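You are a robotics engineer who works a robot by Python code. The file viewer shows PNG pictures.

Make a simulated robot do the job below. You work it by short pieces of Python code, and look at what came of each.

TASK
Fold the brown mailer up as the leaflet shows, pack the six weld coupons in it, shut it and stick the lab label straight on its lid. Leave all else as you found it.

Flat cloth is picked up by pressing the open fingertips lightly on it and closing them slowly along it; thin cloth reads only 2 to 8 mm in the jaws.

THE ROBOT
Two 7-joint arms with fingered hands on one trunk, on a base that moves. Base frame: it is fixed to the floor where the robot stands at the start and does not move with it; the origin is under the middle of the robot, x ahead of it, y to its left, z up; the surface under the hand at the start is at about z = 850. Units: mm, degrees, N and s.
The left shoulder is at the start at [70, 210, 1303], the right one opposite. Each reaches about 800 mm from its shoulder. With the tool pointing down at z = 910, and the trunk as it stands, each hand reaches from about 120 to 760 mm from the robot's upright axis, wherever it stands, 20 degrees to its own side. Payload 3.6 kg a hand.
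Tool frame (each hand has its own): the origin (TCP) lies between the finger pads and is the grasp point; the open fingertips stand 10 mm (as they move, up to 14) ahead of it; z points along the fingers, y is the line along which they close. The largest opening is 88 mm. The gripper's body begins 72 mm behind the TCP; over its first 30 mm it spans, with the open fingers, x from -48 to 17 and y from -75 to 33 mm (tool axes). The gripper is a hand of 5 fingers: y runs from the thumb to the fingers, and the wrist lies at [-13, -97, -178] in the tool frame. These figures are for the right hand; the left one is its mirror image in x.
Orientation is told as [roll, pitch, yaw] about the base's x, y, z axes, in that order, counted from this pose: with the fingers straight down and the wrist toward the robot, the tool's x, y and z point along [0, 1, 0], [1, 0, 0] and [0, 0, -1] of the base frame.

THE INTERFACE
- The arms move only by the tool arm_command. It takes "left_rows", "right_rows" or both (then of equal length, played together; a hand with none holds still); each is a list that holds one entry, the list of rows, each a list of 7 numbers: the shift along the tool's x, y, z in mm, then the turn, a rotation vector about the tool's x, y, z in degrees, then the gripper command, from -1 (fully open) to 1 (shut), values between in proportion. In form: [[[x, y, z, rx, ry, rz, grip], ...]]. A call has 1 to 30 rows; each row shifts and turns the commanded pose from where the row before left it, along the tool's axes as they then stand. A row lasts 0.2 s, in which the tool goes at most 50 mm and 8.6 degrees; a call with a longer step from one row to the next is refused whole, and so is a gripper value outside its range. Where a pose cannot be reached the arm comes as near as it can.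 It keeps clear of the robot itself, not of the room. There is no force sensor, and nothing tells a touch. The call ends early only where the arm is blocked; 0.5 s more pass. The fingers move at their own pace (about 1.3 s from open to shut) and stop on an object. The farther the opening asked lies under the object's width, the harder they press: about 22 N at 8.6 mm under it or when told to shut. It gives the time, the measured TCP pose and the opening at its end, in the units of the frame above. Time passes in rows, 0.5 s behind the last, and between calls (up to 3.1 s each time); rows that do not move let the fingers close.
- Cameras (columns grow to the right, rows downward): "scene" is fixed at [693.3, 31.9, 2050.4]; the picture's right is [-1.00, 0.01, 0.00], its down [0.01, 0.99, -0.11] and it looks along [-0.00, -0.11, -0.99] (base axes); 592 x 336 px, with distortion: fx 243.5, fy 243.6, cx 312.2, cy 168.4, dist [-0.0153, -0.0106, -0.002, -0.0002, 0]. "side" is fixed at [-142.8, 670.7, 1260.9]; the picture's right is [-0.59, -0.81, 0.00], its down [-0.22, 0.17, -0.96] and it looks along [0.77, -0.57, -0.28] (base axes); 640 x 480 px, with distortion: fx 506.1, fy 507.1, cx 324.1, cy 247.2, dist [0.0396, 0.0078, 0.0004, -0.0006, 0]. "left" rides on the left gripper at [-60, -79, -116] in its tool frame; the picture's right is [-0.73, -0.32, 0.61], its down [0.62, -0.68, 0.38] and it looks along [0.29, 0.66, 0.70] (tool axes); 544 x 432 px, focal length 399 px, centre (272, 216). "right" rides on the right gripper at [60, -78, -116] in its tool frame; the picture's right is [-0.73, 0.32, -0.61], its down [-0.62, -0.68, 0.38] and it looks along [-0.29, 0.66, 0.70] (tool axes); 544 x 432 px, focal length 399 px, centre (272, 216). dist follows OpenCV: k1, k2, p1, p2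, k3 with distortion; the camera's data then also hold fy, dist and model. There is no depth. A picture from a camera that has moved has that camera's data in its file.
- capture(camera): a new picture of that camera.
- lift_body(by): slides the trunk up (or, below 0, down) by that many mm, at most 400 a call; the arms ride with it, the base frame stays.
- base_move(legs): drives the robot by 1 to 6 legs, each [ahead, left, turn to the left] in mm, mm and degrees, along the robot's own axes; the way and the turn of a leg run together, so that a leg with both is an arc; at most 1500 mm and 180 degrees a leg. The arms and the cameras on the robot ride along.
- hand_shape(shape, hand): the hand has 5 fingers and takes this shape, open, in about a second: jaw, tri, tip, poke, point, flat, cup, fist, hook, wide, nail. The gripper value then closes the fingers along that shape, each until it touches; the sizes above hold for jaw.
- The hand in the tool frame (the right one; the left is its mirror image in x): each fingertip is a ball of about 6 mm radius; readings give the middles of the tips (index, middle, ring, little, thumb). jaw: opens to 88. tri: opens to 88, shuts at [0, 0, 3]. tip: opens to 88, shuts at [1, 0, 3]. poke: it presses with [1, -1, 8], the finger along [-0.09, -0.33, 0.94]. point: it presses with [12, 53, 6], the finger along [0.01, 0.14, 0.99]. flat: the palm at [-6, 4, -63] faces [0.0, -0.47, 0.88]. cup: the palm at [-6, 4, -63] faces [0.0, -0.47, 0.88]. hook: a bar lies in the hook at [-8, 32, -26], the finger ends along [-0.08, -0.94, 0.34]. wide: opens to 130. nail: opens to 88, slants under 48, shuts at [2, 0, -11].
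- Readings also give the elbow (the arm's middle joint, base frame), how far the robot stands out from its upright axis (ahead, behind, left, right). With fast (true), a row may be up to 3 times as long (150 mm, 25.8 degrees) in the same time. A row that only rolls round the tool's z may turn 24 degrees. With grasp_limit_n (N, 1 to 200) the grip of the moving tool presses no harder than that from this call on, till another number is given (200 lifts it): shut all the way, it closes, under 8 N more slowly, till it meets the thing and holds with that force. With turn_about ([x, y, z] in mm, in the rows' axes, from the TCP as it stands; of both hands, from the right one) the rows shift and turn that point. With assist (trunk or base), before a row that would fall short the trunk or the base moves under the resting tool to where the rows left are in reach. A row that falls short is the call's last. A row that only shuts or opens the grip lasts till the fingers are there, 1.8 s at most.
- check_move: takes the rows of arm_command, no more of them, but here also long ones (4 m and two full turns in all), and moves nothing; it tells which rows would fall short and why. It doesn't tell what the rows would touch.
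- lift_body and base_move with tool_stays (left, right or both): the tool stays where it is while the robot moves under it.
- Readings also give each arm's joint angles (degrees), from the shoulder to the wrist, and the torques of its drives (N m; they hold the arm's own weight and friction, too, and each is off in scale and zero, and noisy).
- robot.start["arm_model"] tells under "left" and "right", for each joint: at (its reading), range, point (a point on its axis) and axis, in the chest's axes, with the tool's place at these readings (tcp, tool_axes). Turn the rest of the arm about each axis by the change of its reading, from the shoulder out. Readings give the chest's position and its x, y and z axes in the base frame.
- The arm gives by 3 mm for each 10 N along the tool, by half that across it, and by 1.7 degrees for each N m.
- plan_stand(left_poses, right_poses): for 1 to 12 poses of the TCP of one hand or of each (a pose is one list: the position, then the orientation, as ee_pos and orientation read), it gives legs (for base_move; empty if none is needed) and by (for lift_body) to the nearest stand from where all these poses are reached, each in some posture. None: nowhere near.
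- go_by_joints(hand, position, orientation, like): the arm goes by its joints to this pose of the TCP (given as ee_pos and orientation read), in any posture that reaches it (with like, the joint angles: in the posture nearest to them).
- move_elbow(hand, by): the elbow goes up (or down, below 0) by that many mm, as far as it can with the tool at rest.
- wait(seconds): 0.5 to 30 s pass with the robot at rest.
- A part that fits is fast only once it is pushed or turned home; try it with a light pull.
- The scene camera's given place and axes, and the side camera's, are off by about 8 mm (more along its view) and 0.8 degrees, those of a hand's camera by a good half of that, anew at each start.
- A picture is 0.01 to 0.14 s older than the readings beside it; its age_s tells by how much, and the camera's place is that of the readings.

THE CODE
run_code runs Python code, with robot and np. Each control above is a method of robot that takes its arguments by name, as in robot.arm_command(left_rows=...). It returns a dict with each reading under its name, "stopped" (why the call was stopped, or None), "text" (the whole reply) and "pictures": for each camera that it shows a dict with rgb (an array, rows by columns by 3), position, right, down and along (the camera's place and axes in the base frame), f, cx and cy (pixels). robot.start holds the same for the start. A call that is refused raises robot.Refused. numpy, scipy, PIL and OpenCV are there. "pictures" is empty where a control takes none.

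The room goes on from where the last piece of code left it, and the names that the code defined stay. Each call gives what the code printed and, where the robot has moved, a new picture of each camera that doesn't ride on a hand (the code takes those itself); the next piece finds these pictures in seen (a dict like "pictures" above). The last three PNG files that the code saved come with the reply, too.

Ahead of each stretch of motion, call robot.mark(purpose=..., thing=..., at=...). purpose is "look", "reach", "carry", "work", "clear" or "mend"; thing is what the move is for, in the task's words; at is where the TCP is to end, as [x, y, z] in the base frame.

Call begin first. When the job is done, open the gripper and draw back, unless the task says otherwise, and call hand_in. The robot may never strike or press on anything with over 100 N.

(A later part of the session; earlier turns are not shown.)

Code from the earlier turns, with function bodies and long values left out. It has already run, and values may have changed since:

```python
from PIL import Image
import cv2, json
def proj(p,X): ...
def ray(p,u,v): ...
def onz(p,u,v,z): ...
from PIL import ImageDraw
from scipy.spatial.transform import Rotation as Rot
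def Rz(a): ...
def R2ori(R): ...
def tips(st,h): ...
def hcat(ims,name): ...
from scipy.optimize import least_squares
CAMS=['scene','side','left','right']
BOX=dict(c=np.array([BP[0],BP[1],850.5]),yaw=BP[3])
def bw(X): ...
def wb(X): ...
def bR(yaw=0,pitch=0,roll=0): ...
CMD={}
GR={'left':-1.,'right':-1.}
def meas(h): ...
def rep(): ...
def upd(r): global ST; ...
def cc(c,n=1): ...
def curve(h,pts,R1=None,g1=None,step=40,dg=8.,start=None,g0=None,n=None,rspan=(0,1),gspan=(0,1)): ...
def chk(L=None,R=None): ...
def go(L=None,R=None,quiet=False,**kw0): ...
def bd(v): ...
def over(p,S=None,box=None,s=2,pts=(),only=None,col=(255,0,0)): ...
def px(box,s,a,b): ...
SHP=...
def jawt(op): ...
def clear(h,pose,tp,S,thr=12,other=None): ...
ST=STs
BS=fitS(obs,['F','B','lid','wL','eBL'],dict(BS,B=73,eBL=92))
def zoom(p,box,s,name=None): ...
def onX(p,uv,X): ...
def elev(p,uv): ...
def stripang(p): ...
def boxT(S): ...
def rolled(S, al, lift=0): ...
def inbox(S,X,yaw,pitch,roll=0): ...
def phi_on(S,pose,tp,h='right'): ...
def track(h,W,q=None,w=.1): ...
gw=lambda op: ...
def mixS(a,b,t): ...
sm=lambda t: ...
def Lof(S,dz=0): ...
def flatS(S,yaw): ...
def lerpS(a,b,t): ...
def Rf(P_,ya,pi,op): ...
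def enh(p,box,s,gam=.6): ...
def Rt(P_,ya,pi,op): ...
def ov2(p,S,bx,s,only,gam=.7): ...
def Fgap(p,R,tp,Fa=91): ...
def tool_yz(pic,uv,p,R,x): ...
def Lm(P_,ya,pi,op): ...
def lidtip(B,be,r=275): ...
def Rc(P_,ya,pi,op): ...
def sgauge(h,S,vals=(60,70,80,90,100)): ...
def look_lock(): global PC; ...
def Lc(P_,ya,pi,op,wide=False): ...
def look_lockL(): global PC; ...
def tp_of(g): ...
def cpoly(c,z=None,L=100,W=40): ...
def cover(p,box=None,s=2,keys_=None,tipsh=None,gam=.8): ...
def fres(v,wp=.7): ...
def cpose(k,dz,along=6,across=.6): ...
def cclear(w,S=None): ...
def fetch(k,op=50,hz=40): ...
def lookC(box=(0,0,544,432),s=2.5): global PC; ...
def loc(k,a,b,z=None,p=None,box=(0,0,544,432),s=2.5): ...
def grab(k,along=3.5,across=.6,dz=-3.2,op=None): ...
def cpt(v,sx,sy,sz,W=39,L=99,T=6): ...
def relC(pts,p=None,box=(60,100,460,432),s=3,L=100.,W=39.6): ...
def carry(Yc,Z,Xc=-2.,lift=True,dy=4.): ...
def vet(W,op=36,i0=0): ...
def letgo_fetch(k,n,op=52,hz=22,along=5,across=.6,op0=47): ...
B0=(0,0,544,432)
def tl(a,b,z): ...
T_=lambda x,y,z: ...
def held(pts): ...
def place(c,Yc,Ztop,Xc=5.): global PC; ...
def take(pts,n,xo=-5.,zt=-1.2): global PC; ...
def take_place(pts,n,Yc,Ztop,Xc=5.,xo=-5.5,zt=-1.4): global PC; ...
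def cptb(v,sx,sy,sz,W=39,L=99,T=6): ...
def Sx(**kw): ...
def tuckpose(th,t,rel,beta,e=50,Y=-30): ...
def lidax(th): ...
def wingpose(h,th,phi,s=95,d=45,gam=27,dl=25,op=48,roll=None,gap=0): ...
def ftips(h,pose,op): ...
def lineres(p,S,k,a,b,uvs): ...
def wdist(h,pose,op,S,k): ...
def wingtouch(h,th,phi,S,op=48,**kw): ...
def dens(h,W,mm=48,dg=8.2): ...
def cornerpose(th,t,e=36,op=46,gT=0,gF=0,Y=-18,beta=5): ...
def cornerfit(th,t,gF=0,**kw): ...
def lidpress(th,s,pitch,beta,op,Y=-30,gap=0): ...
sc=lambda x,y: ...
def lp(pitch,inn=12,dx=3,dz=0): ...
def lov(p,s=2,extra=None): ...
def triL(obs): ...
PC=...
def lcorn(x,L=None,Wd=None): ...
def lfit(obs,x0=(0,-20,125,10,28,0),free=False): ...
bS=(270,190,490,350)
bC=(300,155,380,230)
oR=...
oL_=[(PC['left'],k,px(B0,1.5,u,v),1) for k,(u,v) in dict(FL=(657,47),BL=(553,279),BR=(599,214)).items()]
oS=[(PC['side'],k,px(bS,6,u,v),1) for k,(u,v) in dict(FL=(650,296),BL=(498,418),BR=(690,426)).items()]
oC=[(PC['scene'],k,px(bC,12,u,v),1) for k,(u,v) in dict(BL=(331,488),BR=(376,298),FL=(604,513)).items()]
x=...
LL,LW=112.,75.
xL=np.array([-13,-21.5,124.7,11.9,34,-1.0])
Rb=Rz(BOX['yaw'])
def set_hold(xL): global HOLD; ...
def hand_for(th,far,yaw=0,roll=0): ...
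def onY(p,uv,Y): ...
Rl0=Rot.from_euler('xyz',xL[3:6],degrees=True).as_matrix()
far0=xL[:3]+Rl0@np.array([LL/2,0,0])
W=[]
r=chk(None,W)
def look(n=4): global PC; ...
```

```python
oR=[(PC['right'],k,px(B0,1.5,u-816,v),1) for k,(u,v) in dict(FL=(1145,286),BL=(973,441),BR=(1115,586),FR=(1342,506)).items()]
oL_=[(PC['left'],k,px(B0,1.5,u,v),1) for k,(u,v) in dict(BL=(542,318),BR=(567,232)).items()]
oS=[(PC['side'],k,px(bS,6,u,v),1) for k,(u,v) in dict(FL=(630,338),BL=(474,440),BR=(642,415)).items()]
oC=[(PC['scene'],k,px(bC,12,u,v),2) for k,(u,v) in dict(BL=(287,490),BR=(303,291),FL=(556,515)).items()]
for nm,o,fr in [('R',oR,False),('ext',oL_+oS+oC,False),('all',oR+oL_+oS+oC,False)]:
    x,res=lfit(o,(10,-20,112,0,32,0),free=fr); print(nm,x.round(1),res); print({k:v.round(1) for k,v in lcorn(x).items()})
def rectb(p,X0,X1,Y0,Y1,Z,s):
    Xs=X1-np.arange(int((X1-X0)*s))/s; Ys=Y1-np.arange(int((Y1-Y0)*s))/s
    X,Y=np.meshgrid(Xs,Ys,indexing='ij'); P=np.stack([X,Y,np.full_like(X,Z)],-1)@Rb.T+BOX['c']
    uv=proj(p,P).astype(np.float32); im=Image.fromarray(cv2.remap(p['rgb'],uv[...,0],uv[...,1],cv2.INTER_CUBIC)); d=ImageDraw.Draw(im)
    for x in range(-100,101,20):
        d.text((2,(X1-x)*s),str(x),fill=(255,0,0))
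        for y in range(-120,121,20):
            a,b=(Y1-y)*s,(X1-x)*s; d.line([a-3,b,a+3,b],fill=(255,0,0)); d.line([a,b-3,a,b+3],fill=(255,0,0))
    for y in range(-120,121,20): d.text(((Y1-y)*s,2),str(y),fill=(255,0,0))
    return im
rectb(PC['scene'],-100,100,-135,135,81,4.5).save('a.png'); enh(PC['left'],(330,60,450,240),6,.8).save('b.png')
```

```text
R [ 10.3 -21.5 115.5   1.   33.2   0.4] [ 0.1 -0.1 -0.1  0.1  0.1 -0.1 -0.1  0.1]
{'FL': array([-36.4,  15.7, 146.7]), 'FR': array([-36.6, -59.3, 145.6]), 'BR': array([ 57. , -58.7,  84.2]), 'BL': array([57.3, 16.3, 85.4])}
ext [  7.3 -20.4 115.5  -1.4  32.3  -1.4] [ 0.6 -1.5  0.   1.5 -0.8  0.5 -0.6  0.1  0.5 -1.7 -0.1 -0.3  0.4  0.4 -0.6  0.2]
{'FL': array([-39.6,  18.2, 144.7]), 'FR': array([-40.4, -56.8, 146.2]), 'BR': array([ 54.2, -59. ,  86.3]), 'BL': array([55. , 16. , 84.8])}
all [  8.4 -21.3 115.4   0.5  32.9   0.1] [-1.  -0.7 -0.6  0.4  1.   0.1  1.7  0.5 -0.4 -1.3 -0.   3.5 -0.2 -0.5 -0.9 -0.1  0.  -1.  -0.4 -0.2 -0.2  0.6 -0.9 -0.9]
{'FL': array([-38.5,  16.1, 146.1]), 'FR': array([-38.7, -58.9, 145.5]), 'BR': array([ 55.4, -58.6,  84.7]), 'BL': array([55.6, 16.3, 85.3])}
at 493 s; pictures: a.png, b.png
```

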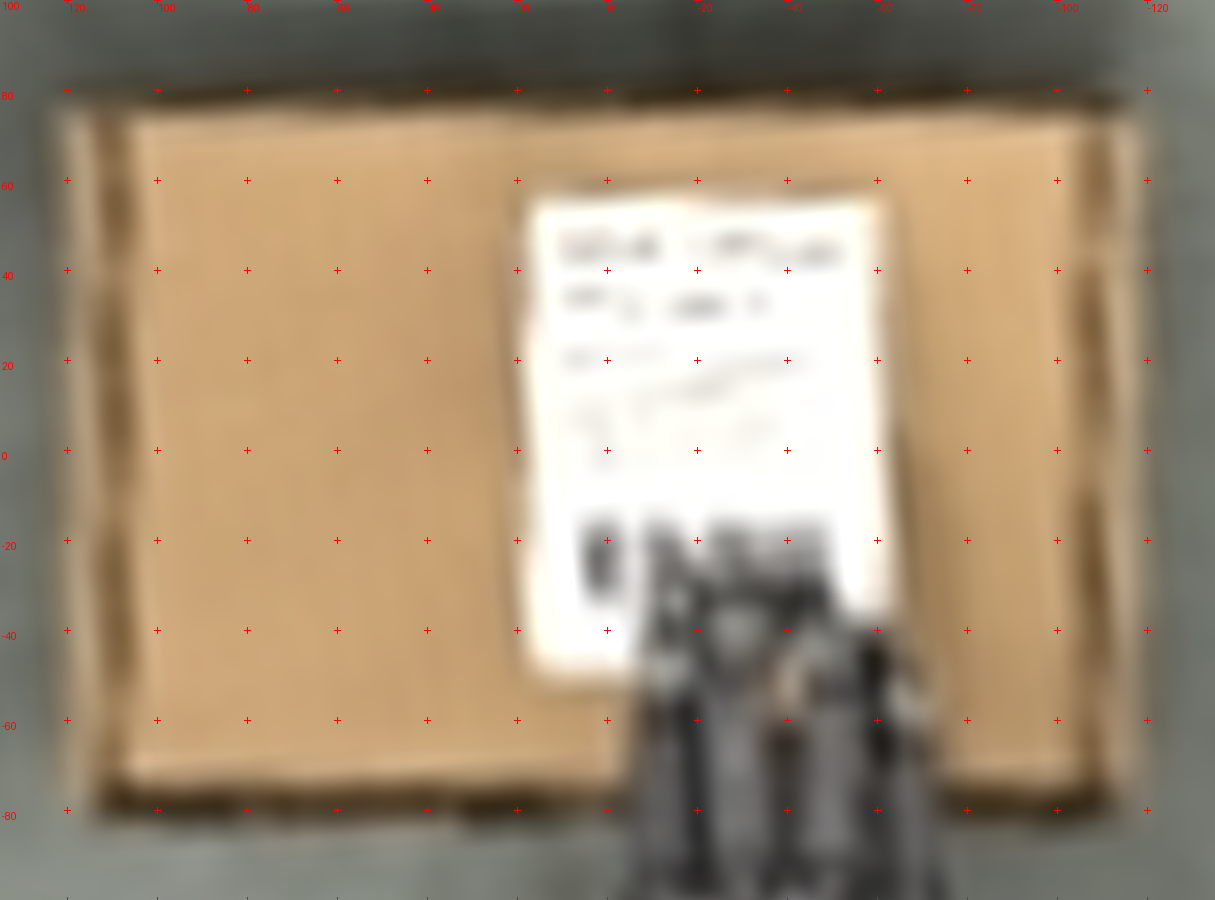

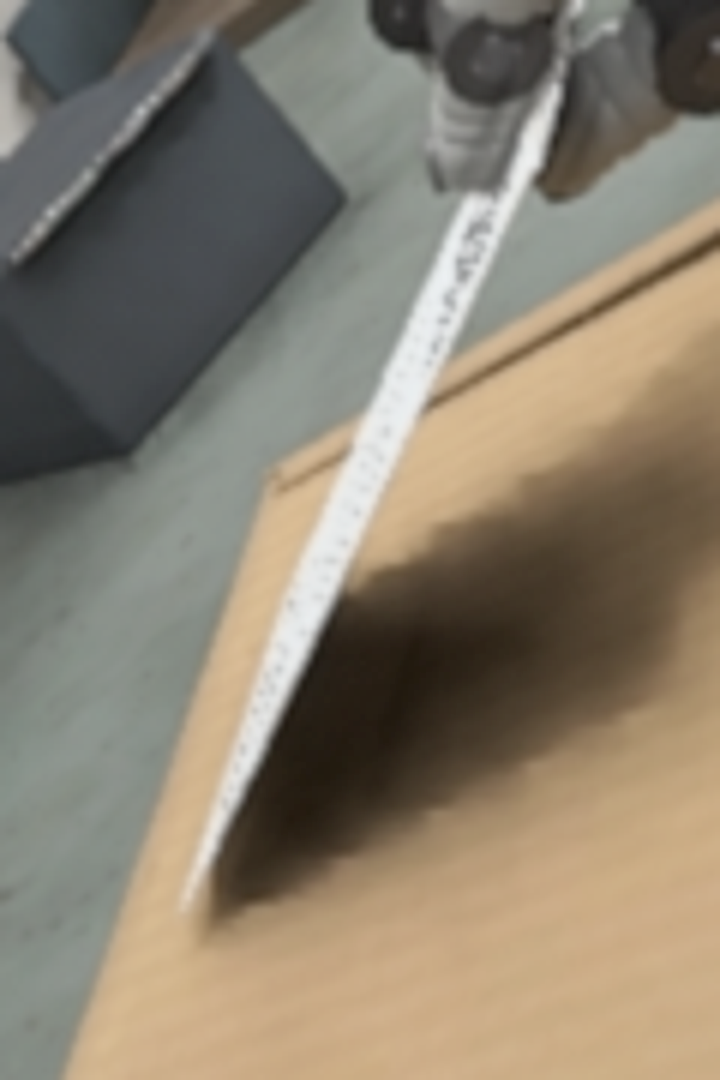

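```python
robot.mark(purpose='reach',thing='lab label',at=list(map(float,bw((46,-21,90)))))
r=upd(robot.hand_shape(shape='poke',hand='left')); GR['left']=-1
print(ST['left_fingertips'],ST['left_opening'],ST['right_fingertips']); rep()
TPK=np.array(ST['left_fingertips'])*[-1,1,1]
def poke(X,Y,Z,yaw=-65,pitch=-22):
    R=bR(yaw,pitch); c=np.array(ST['left_fingertips'][0]); return bw((X,Y,Z+6))-R@c,R
pR,RR=CMD['right']
piv=bw((55.5,-21,79))
for yaw,pitch in [(-65,-22),(-65,-10),(-55,-22),(-75,-22)]:
    P=poke(46,-21,81,yaw,pitch); print(yaw,pitch,wb(P[0]).round(1),track('left',[P]),clear('left',P,TPK,BS,30,other=((bw((-43,-19,104)),RR),jawt(0))),[wb(P[0]+P[1]@t).round() for t in np.array(ST['left_fingertips'])])
PC['left']=cc('left',2); zoom(PC['left'],B0,1.5,'a.png')
```

```text
[[-1.4, 4.9, 2.7], [7.5, -1.9, -35.5], [20.8, -6.2, -42.8], [33.4, -8.5, -45.2], [-9.0, 1.3, -32.0]] 0.0 [[5.2, 5.2, 4.0], [-9.4, 3.1, 0.4], [-23.0, -0.3, -0.3], [-34.7, 1.3, -9.5], [0.8, -4.1, 1.4]]
left box [-11.3 172.8 159.7] ori [ -0.1 -28.  -61.7] open 0.0 err [-1.3 -2.2 -0.3] [-0.   0.1  0.3] q [ 16.  73. -34. 112. 123. -29. -64.]
right box [-30.  -19.1 139.1] ori [-19.7 -61.4  24.6] open 0.0 err [-1.5 -0.3 -0.9] [-0.1  0.5  0.3] q [  9.  18. -63. 109. -82. -52.  81.]
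t 494.5 stopped None
-65 -22 [ 44.9 -15.4  87.7] [(array([ 35.,  34., -51.,  94.,  74., -38., -31.]), np.float64(0.6), 43)] B:index2 24,index1 29,ring1 30 | lid:index2 2,thumb1 15,thumb2 15 [array([ 46., -21.,  87.]), array([ 45.,   1., 120.]), array([ 55.,  13., 125.]), array([ 65.,  21., 126.]), array([ 32.,  -9., 118.])]
-65 -10 [ 45.  -15.6  88.8] [(array([ 41.,  32., -54.,  93.,  64., -51., -19.]), np.float64(0.6), 30)] B:index2 24,index1 27 | lid:index2 2,index1 15,thumb1 18 [array([ 46., -21.,  87.]), array([ 48.,  -5., 123.]), array([ 58.,   5., 130.]), array([ 68.,  13., 132.]), array([ 35., -16., 121.])]
-55 -22 [ 44.  -15.6  87.7] [(array([ 25.,  28., -39.,  99.,  52., -43., -17.]), np.float64(0.8), 38)] B:index2 24,index1 29 | lid:index2 2,thumb1 15,thumb2 15 [array([ 46., -21.,  87.]), array([ 41.,   1., 120.]), array([ 49.,  14., 125.]), array([ 57.,  24., 126.]), array([ 30., -12., 118.])]
-75 -22 [ 45.9 -15.3  87.7] [(array([ 42.,  35., -58.,  87.,  93., -40., -50.]), np.float64(0.3), 41)] B:index2 24,ring1 28,ring2 28 | lid:index2 2,thumb1 15,thumb2 15 [array([ 46., -21.,  87.]), array([ 49.,   1., 120.]), array([ 60.,  11., 125.]), array([ 72.,  17., 126.]), array([ 34.,  -7., 118.])]
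at 494 s; pictures: scene, side, a.png
```

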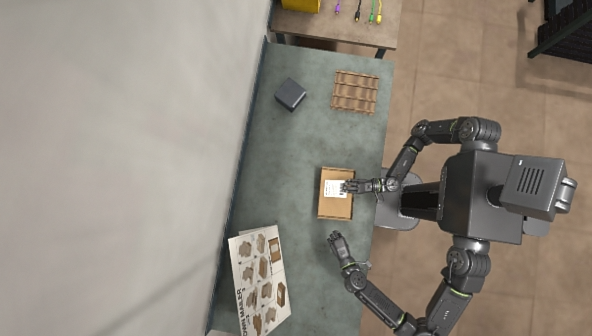

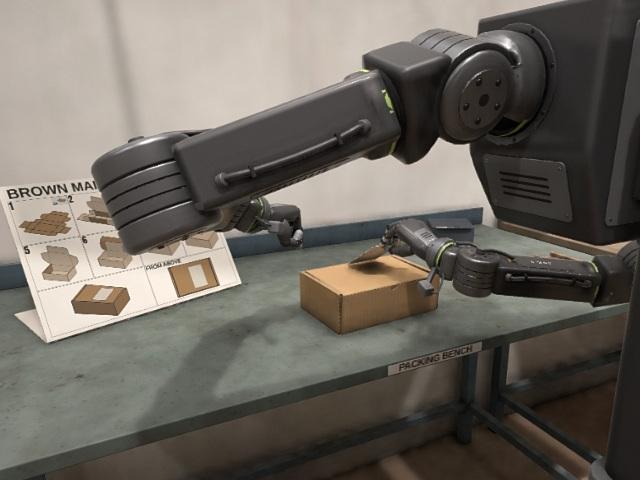

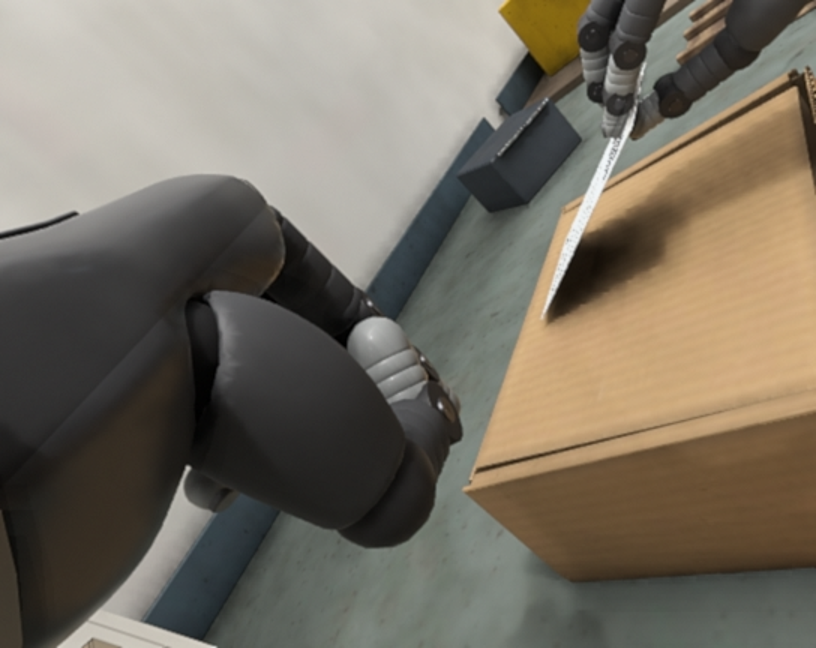

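```python
pR,RR=CMD['right']; mR=wb(meas('right')[0]); offR=wb(pR)-mR
far=np.array([55.5,mR[1],85.0]); rad=np.linalg.norm((mR-far)[[0,2]]); a0=np.degrees(np.arctan2(mR[2]-far[2],far[0]-mR[0])); print(rad,a0)
far2=np.array([56.0,mR[1]+0.5,79.0])
def arcp(a,t):
    P=far2+rad*np.array([-np.cos(np.radians(a)),0,np.sin(np.radians(a))])
    R=Rb@Rot.from_euler('y',-4*t,degrees=True).as_matrix()@Rb.T@RR
    return (bw(P+offR),R,1.0)
WR=[(pR+bd((0.3,0.3,-3.5)),RR,1.0),arcp(a0,0)]+[arcp(a0+(14.5-a0)*t,t) for t in np.linspace(0,1,7)[1:]]
Ph=poke(46,-21,98)
WL=curve('left',[bw((30,70,160)),bw((45,-12,140)),Ph[0]],Ph[1],-1,n=8)
for wl,wr in zip(WL,WR): print(wb(wl[0]).round(),wb(wr[0]).round(1),clear('left',wl[:2],TPK,BS,25,other=(wr[:2],jawt(0))),'||',clear('right',wr[:2],jawt(0),BS,15))
r=chk(WL,WR)
if 'every row' in r['text']:
    robot.mark(purpose='carry',thing='lab label',at=list(map(float,WR[-1][0])))
    go(WL,WR); look()
```

```text
101.20495922308525 32.31399422096978
[ -1. 150. 160.] [-28.2 -18.5 136.5]  || 
[  8. 124. 158.] [-28.  -18.3 134. ]  || 
[ 16.  98. 156.] [-30.7 -18.3 129.5]  || 
[ 24.  73. 152.] [-33.2 -18.3 124.9]  || 
[ 31.  47. 147.] [-35.4 -18.3 120.1]  || 
[ 37.  22. 139.] [-37.3 -18.3 115.2]  || 
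[ 42.  -1. 127.] [-39.1 -18.3 110.3]  || F:thumb1 14 | lid:thumb1 14,thumb2 14
[ 45. -15. 105.] [-40.5 -18.3 105.2] lid:index2 19 || F:thumb1 8,thumb0 10 | lid:thumb1 9,thumb2 9 | tuck:thumb1 11
8 rows: every row is in reach
left fingertips at the last pose, as now bent (base frame): [[636.0, -17.0, 954.0], [638.0, 6.0, 987.0], [648.0, 16.0, 993.0], [658.0, 23.0, 995.0], [623.0, -3.0, 986.0]]
right fingertips at the last pose, as now bent (base frame): [[555.0, 3.0, 959.0], [552.0, -11.0, 960.0], [550.0, -25.0, 961.0], [541.0, -36.0, 967.0], [550.0, -3.0, 952.0]]
left box [ 43.9 -16.2 103.1] ori [ -0.1 -22.2 -65. ] open 0.0 err [-1.  -0.8 -1.6] [-0.2 -0.   0. ] q [ 40.  38. -58.  97.  74. -35. -24.]
right box [-40.8 -17.3 106. ] ori [-23.7 -65.1  28.1] open 0.0 err [-0.3  1.   0.8] [-0.1  0.4  0.2] q [  8.  18. -67. 100. -94. -56.  94.]
t 497.4 stopped None
[[4.6, 4.4, 3.9], [-9.4, 3.1, 0.4], [-23.0, -0.3, -0.3], [-34.7, 1.3, -9.5], [0.4, -5.0, 1.5]]
at 497 s; pictures: scene, side, a.png, b.png, c.png
```

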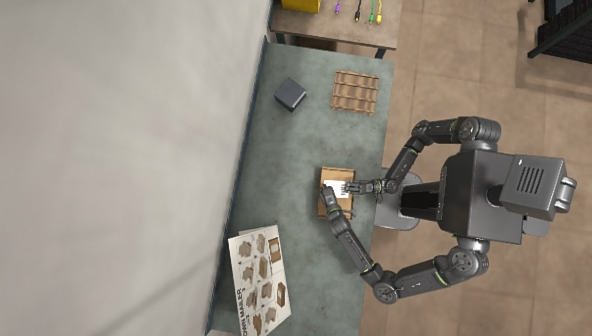

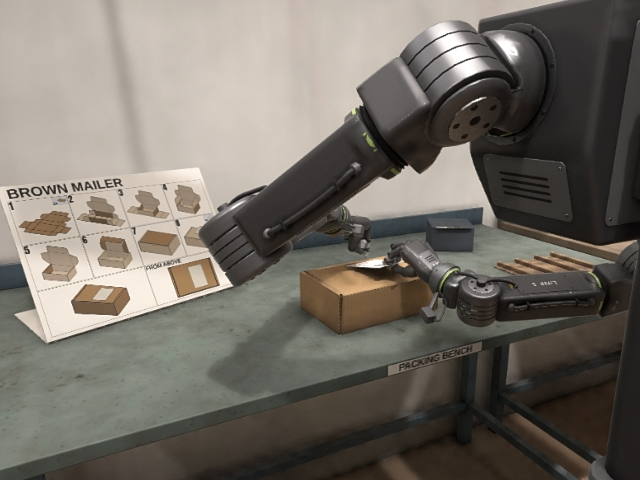

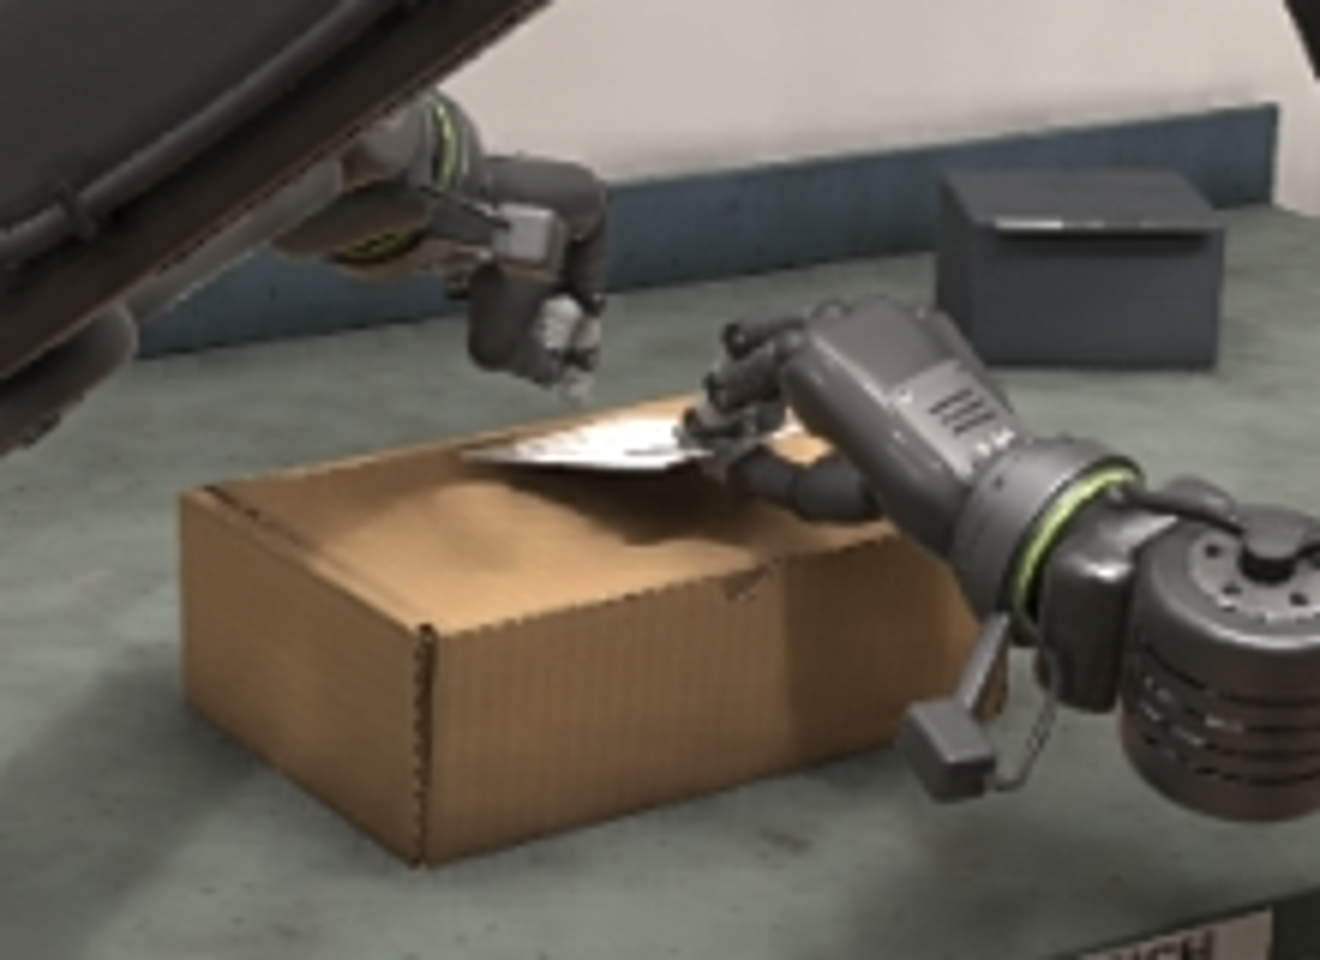

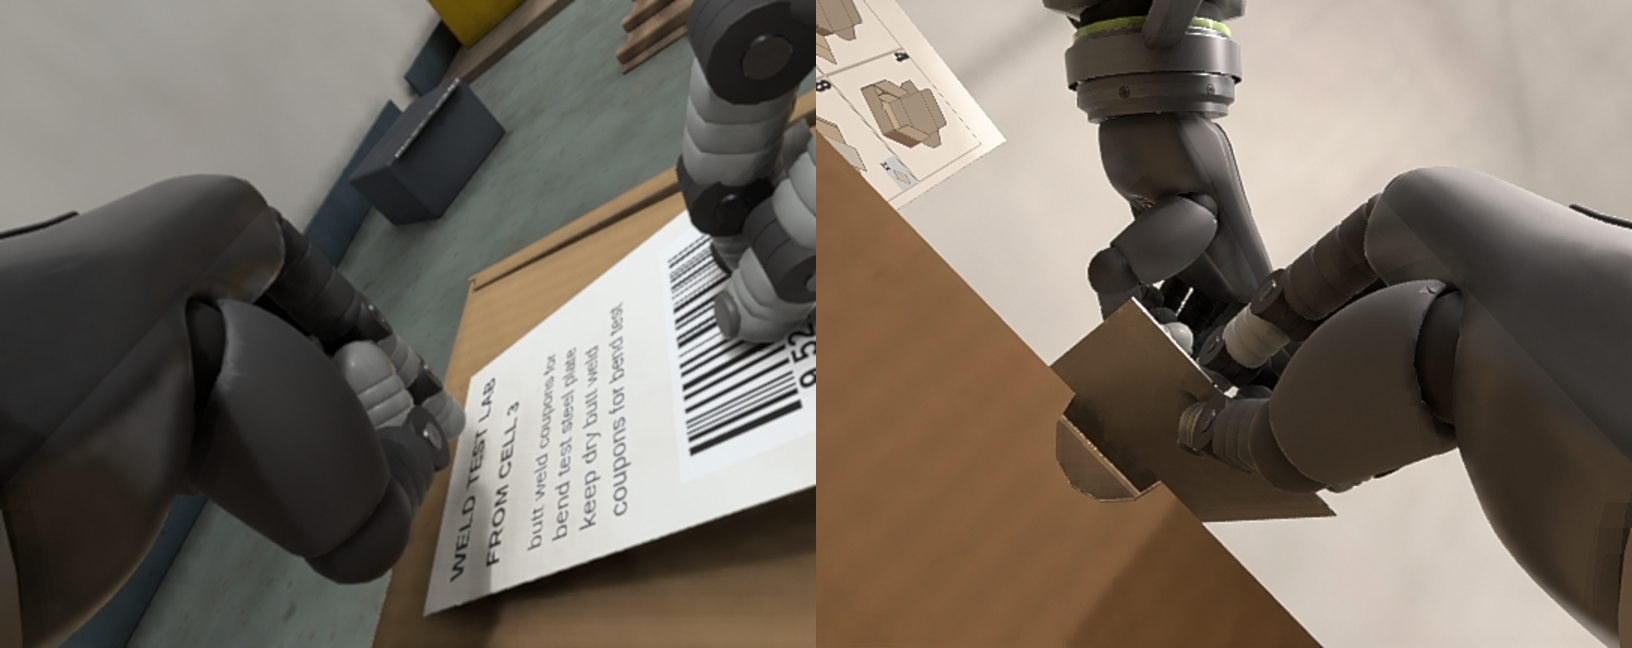

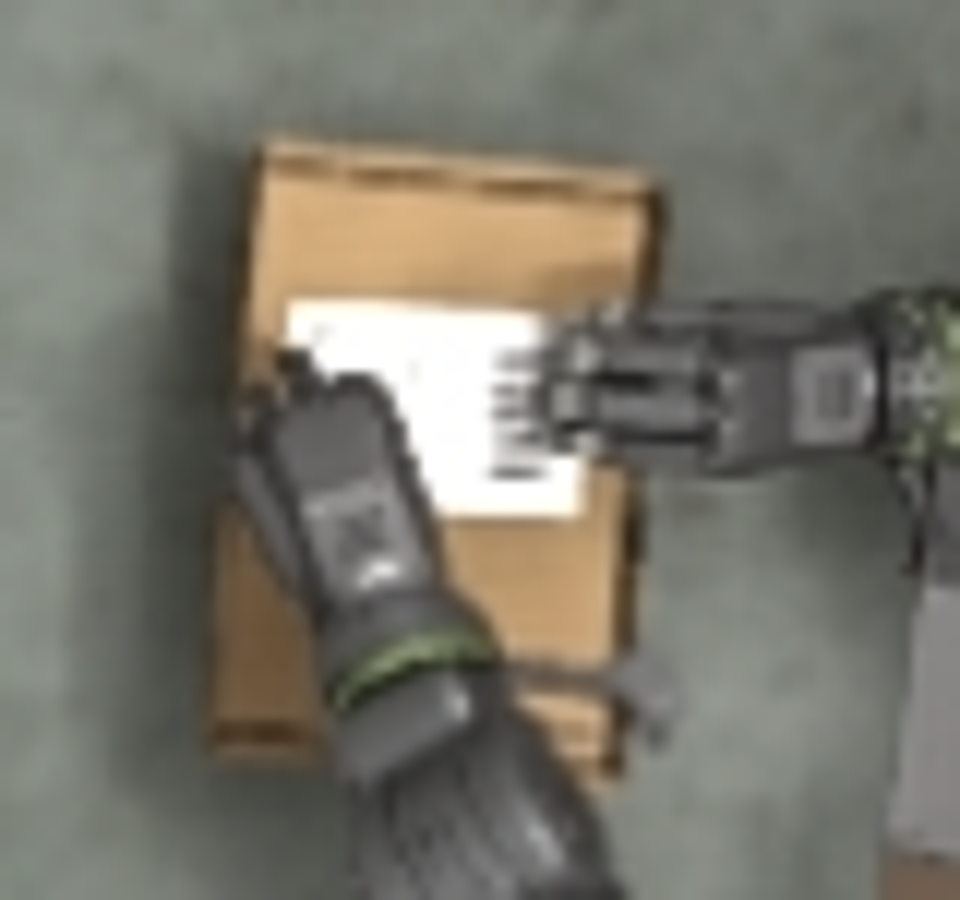

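```python
def oz(p,uv,Z): return wb(onz(p,*uv,850.5+Z))
pl=PC['left']
for nm,uv,Z in [('BL',(424,614),79.5),('BR',(470,378),79.5),('back R',(469,283),79.5),('back mid',(448,365),79.5),('back L',(372,645),79.5)]: print(nm,oz(pl,px(B0,1.5,*uv),Z).round(1))
oR=[(PC['right'],k,px(B0,1.5,u-816,v),1) for k,(u,v) in dict(FL=(1134,298),FR=(1336,516)).items()]
oL_=[(PC['left'],k,px(B0,1.5,u,v),1) for k,(u,v) in dict(BL=(424,614),BR=(470,378)).items()]
oS=[(PC['side'],k,px(bS,6,u,v),1) for k,(u,v) in dict(FL=(662,469),BL=(460,456)).items()]
oC=[(PC['scene'],k,px(bC,12,u,v),2) for k,(u,v) in dict(BR=(290,300),FL=(581,515)).items()]
x,res=lfit(oR+oL_+oS+oC,(2,-20,94,0,15,0)); print(x.round(1),res); print({k:v.round(1) for k,v in lcorn(x).items()})
rectb(pl,-40,100,-125,60,79.5,6).save('a.png'); rectb(PC['scene'],-100,100,-135,135,81,4.5).save('b.png'); zoom(pl,(200,130,544,432),3.5,'c.png')
```

```text
BL [60.9 16.5 79.5]
BR [ 64.3 -61.1  79.5]
back R [  78.6 -118.5   79.5]
back mid [ 77.8 -72.6  79.5]
back L [77.8 23.4 79.5]
[  4.2 -20.6  94.6  -0.7  12.3   1.3] [-0.4  0.2  1.2  0.4 -0.3  1.   0.5 -0.3 -1.9 -0.8  0.1 -1.6 -0.1 -0.3 -1.7 -0.5]
{'FL': array([-51.5,  15.6, 106.1]), 'FR': array([-49.5, -59.4, 106.9]), 'BR': array([ 59.9, -56.8,  83.1]), 'BL': array([57.9, 18.2, 82.2])}
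at 497 s; pictures: a.png, b.png, c.png
```

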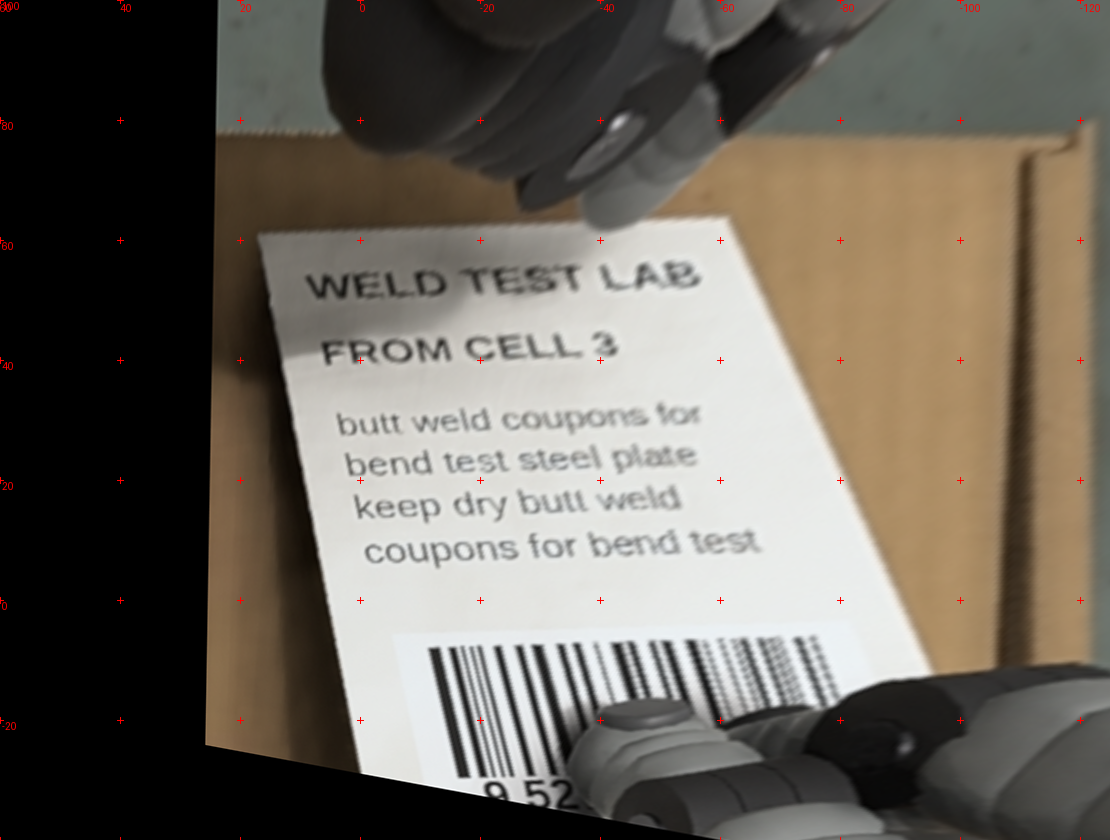

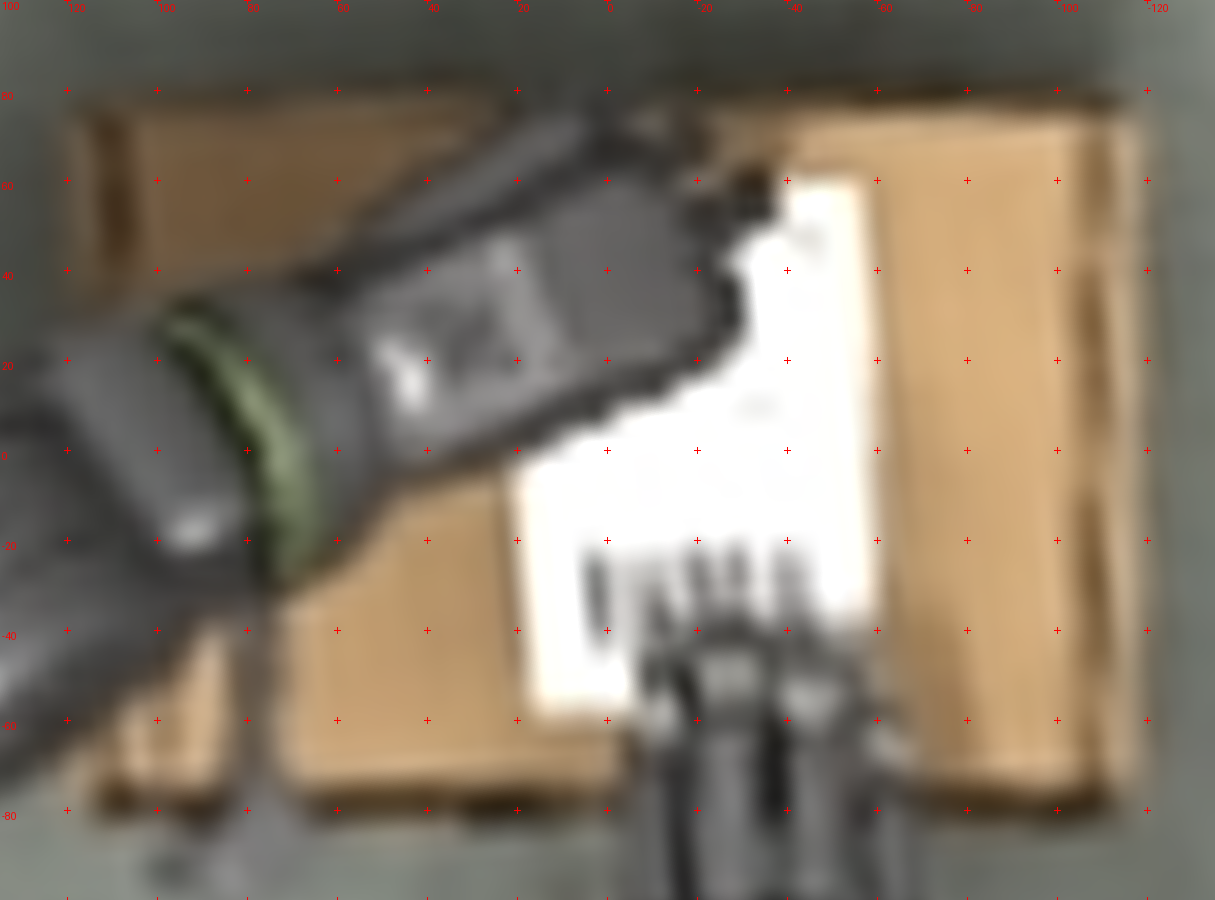

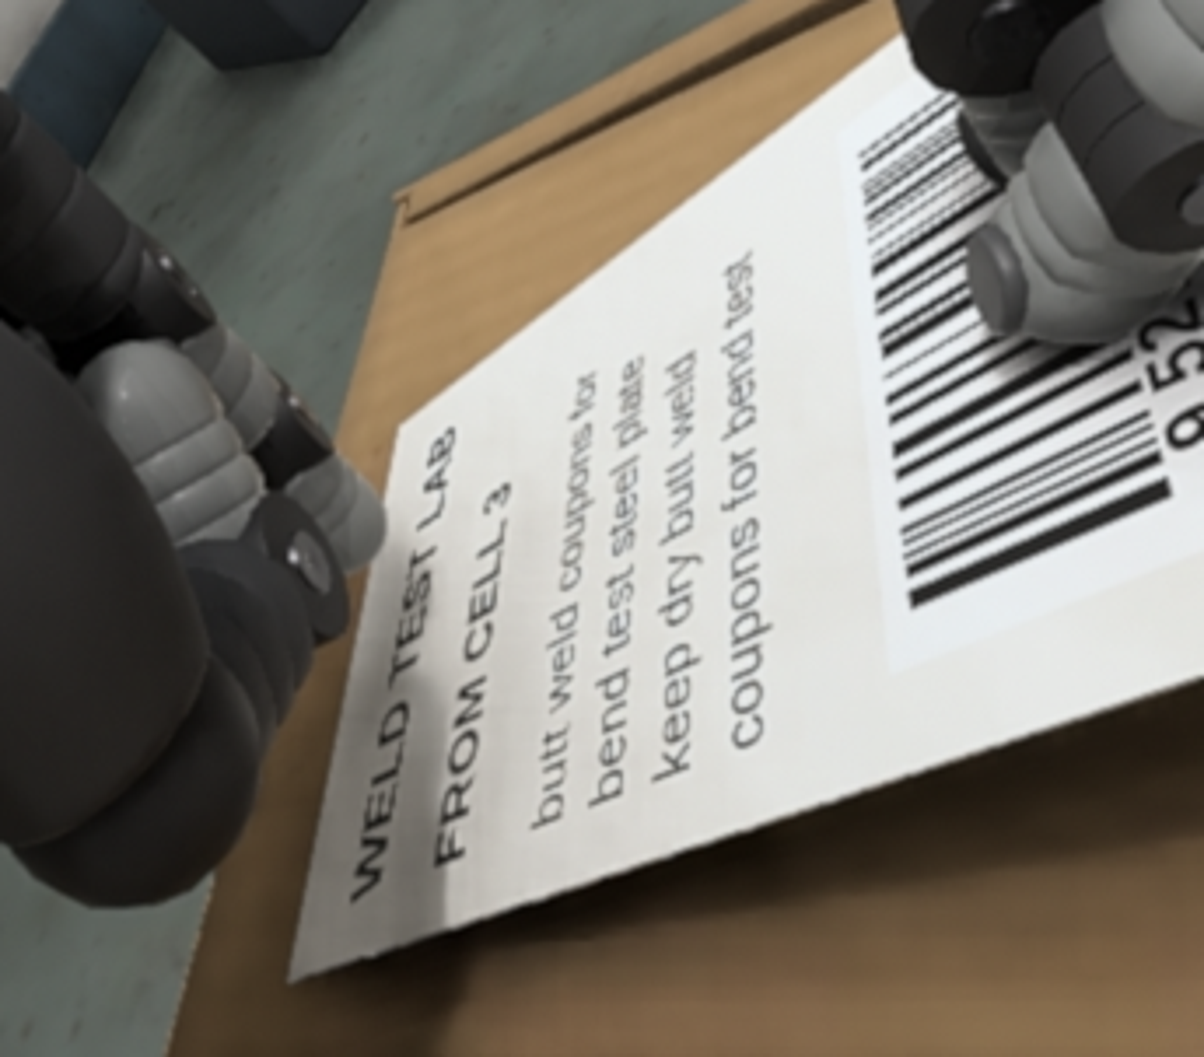

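```python
pR,RR=CMD['right']; cen=bw((-10,-20,95))
def rq(t):
    Q=Rz(-1.8*t); return (cen+Q@(pR-cen)+bd((-2*t,0,-1.5*t)),Q@RR,1.0)
WR=[rq(.5),rq(1),rq(1),rq(1),rq(1)]
CL=np.array([-1.4,4.9,2.7])
def poke(X,Y,Z,yaw=-65,pitch=-22):
    R=bR(yaw,pitch); return bw((X,Y,Z+6))-R@CL,R
WL=[(*poke(48+d,-20,z),-1) for d,z in [(0,94),(1,90),(1,86.5),(1,84),(1,82.5)]]
robot.mark(purpose='work',thing='lab label',at=list(map(float,WL[-1][0])))
go(WL,WR); look(); print(ST['left_fingertips'],wb(tips(ST,'left')[0]))
rectb(PC['left'],-40,100,-125,60,79.5,6).save('c.png')
```

```text
left box [ 48.4 -16.7  89.3] ori [ -0.1 -22.2 -65. ] open 0.0 err [ 0.5 -2.3  0.1] [-0.2 -0.   0. ] q [ 40.  37. -58.  94.  76. -34. -28.]
right box [-42.5 -17.7 103.1] ori [-23.8 -65.2  26.5] open 0.0 err [-0.  -0.4 -0.6] [-0.1  0.3  0.3] q [  8.  17. -67. 100. -95. -57.  93.]
t 498.9 stopped None
[[4.6, 4.4, 3.9], [-9.4, 3.1, 0.4], [-23.5, 0.0, -0.1], [-34.7, 1.3, -9.5], [0.4, -5.0, 1.5]]
[[-1.1, 1.8, 3.7], [8.5, -3.8, -39.7], [20.6, -5.8, -47.1], [31.4, -7.2, -52.5], [-5.1, -3.4, -33.8]] [ 48.7 -19.9  86.6]
at 499 s; pictures: scene, side, a.png, b.png, c.png
```

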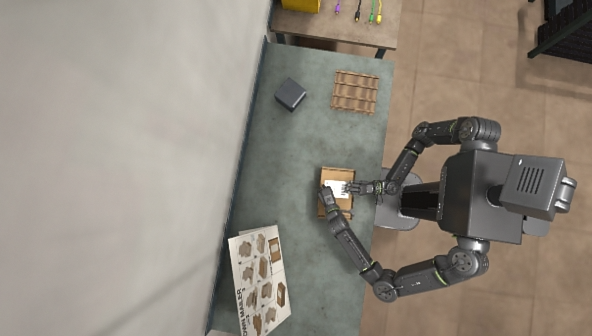

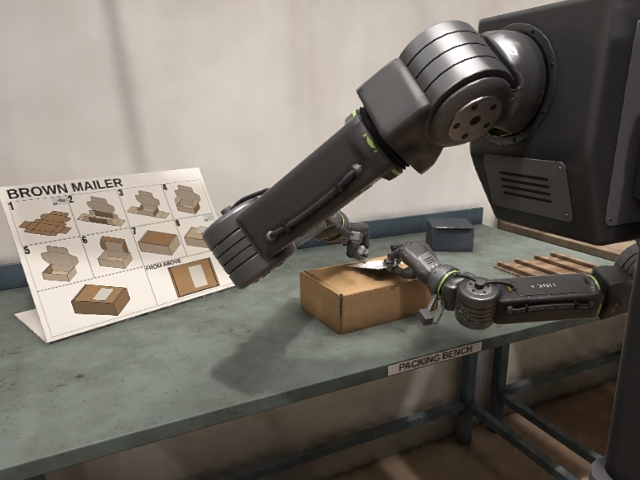

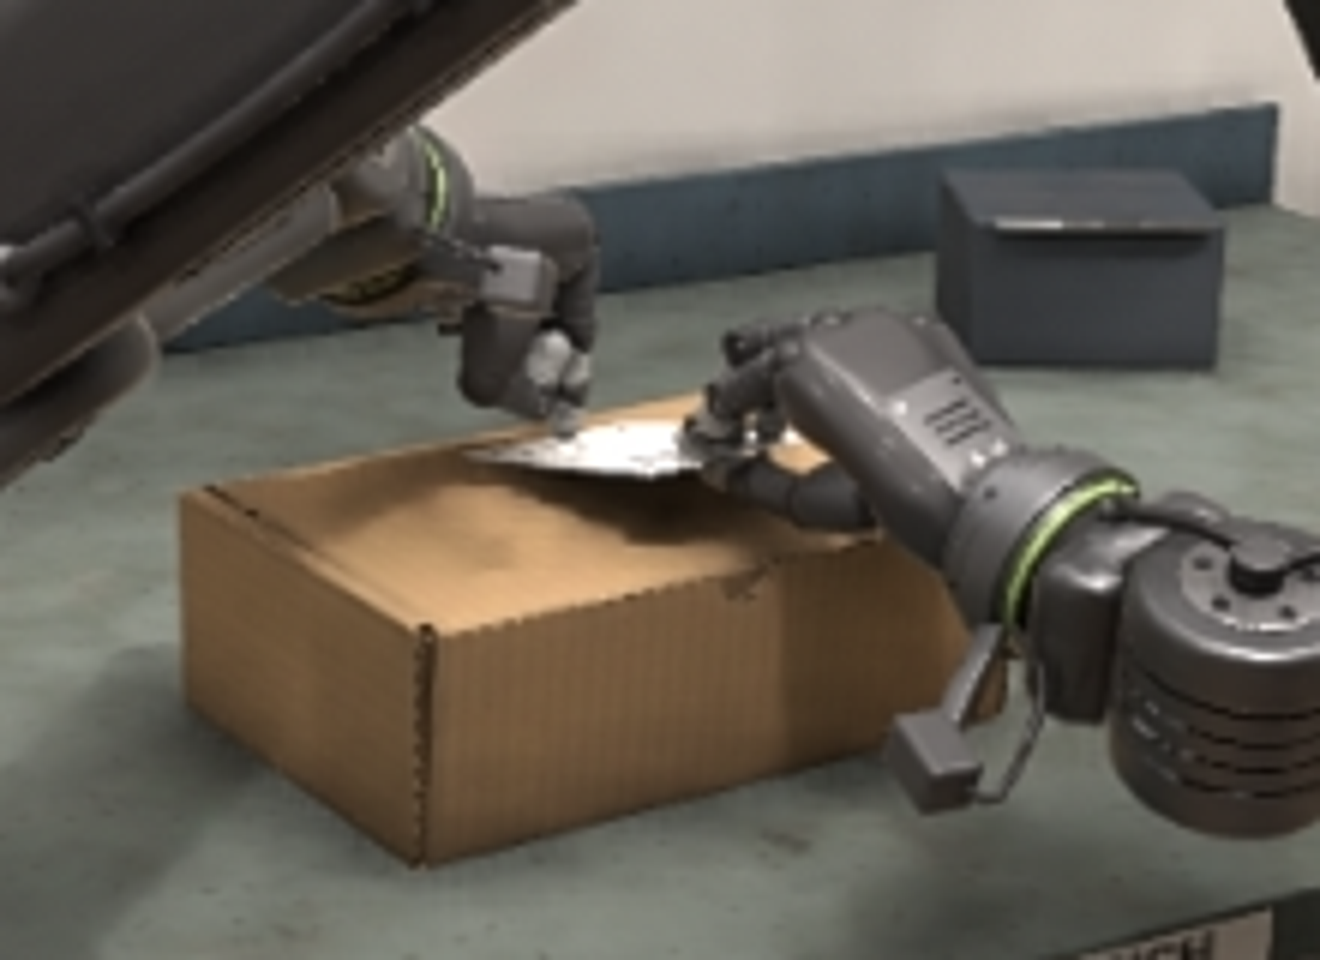

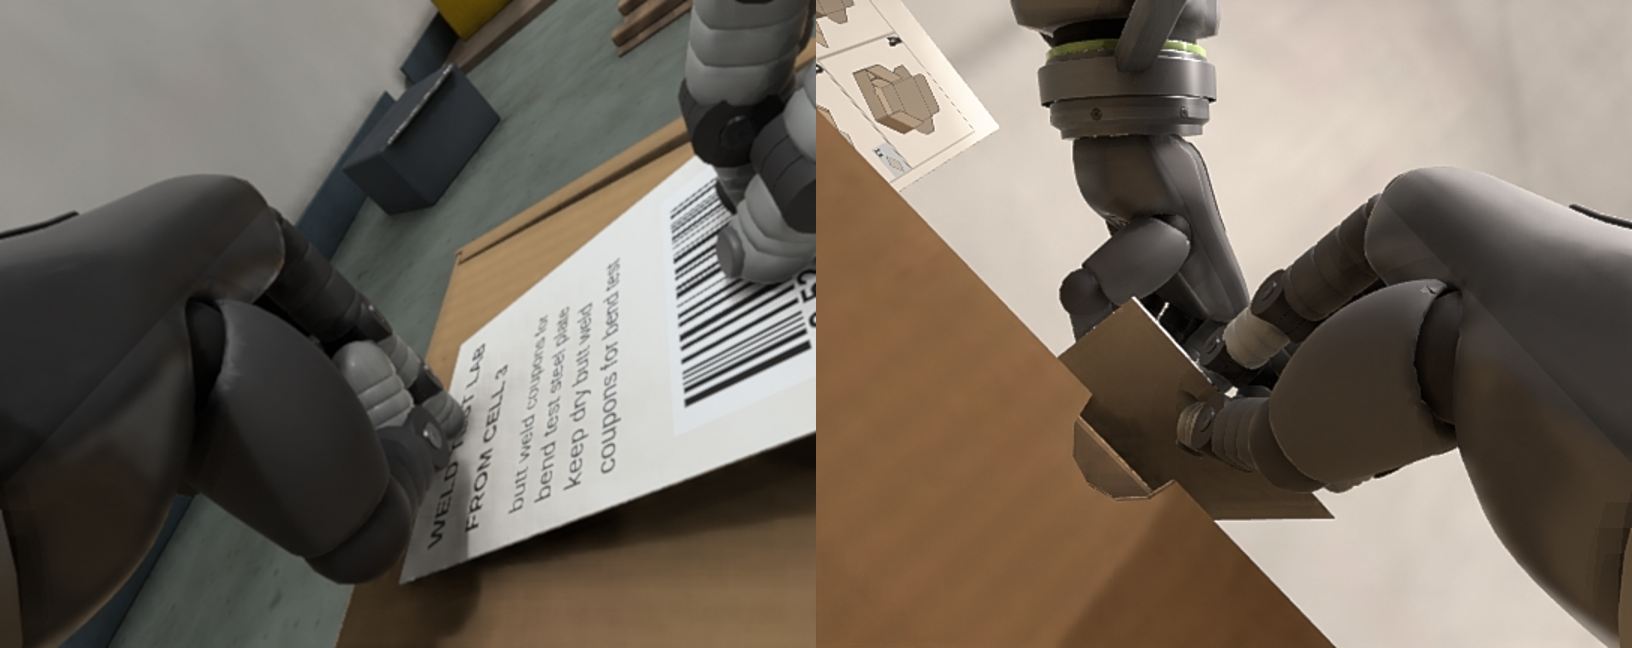

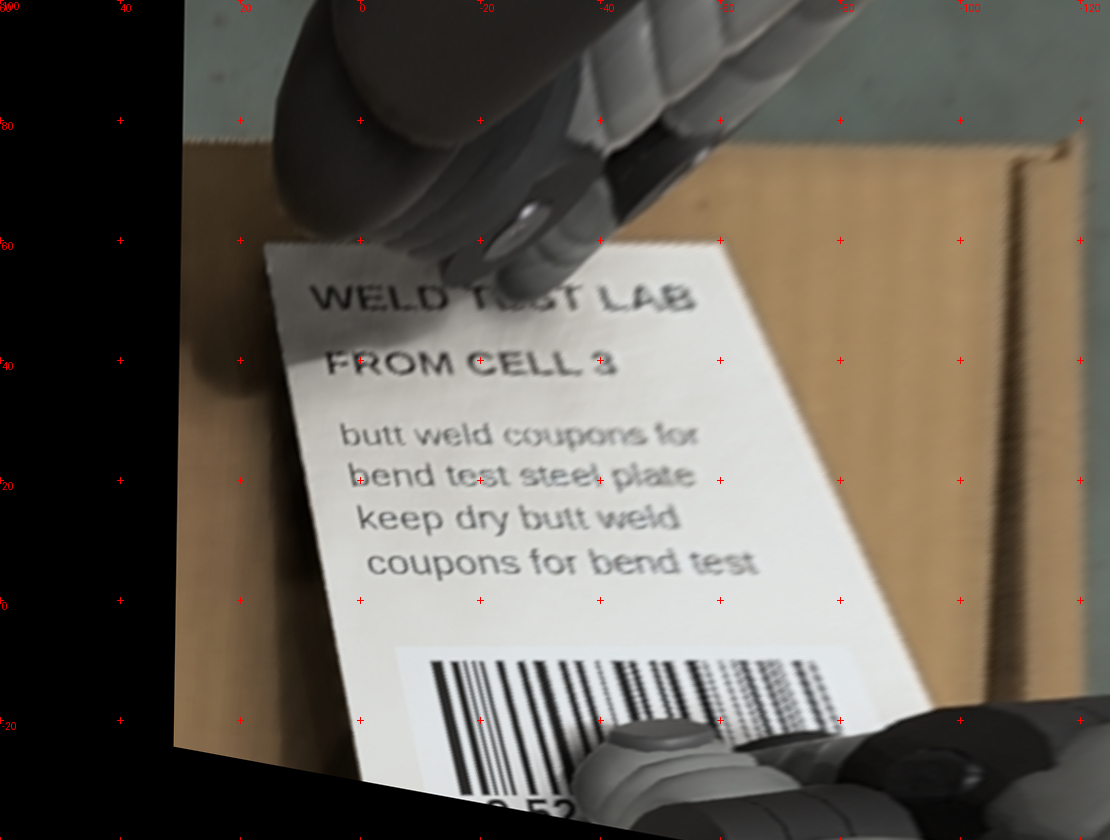

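```python
pR,RR=CMD['right']
WR=[(pR,RR,1.0),(pR+bd((0,0,1)),RR,gw(8)),(pR+bd((0,0,2)),RR,gw(12)),(pR+bd((-5,0,2)),RR,gw(12)),(pR+bd((-11,0,2)),RR,gw(12)),(pR+bd((-18,0,3)),RR,gw(12)),(pR+bd((-30,0,6)),RR,gw(12))]
WL=[(*poke(49,-20,z),-1) for z in [81,80.5,80,79.5,79,78.5,78.5]]
for w in WR: print(clear('right',w[:2],jawt(12),BS,12))
robot.mark(purpose='clear',thing='lab label',at=list(map(float,WR[-1][0])))
go(WL,WR); look(); print(ST['left_fingertips'],wb(tips(ST,'left')[0]))
rectb(PC['left'],-70,100,-125,60,79,5.5).save('c.png')
```

```text
F:thumb1 2,thumb0 6 | lid:thumb1 1,thumb2 1 | tuck:thumb1 4,thumb2 7
F:thumb1 3,thumb0 7 | lid:thumb1 2,thumb2 2 | tuck:thumb1 5,thumb2 8
F:thumb1 4,thumb0 8 | lid:thumb1 3,thumb2 3 | tuck:thumb1 6,thumb2 8
F:thumb1 3,thumb2 8,thumb0 11 | lid:thumb1 4,thumb2 4 | tuck:thumb1 5,thumb2 6
F:thumb1 2,thumb2 4 | lid:thumb1 4,thumb2 4 | tuck:thumb1 4,thumb2 4
F:thumb1 1,thumb2 1 | lid:thumb1 6,thumb2 6 | tuck:thumb1 6,thumb2 6
F:thumb2 7,thumb1 7
left box [ 47.  -15.6  86.7] ori [ -0.2 -22.2 -64.9] open 0.0 err [-1.  -1.2  1.5] [-0.3  0.1  0.1] q [ 40.  38. -59.  94.  77. -32. -28.]
right box [-74.1 -16.1 111.9] ori [-23.7 -65.1  26.4] open 12.9 err [-1.7  1.2  2.2] [-0.1  0.4  0.3] q [  4.  19. -68. 104. -96. -59.  90.]
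t 500.9 stopped None
[[4.9, 12.0, 3.6], [-8.9, 10.4, 2.5], [-22.8, 12.2, 0.6], [-36.2, 13.8, -10.5], [0.4, -13.0, 2.2]]
[[-1.1, 1.8, 3.7], [8.5, -3.8, -39.7], [20.6, -5.8, -47.1], [31.4, -7.2, -52.5], [-5.1, -3.4, -33.8]] [ 47.2 -18.8  84. ]
at 501 s; pictures: scene, side, a.png, b.png, c.png
```

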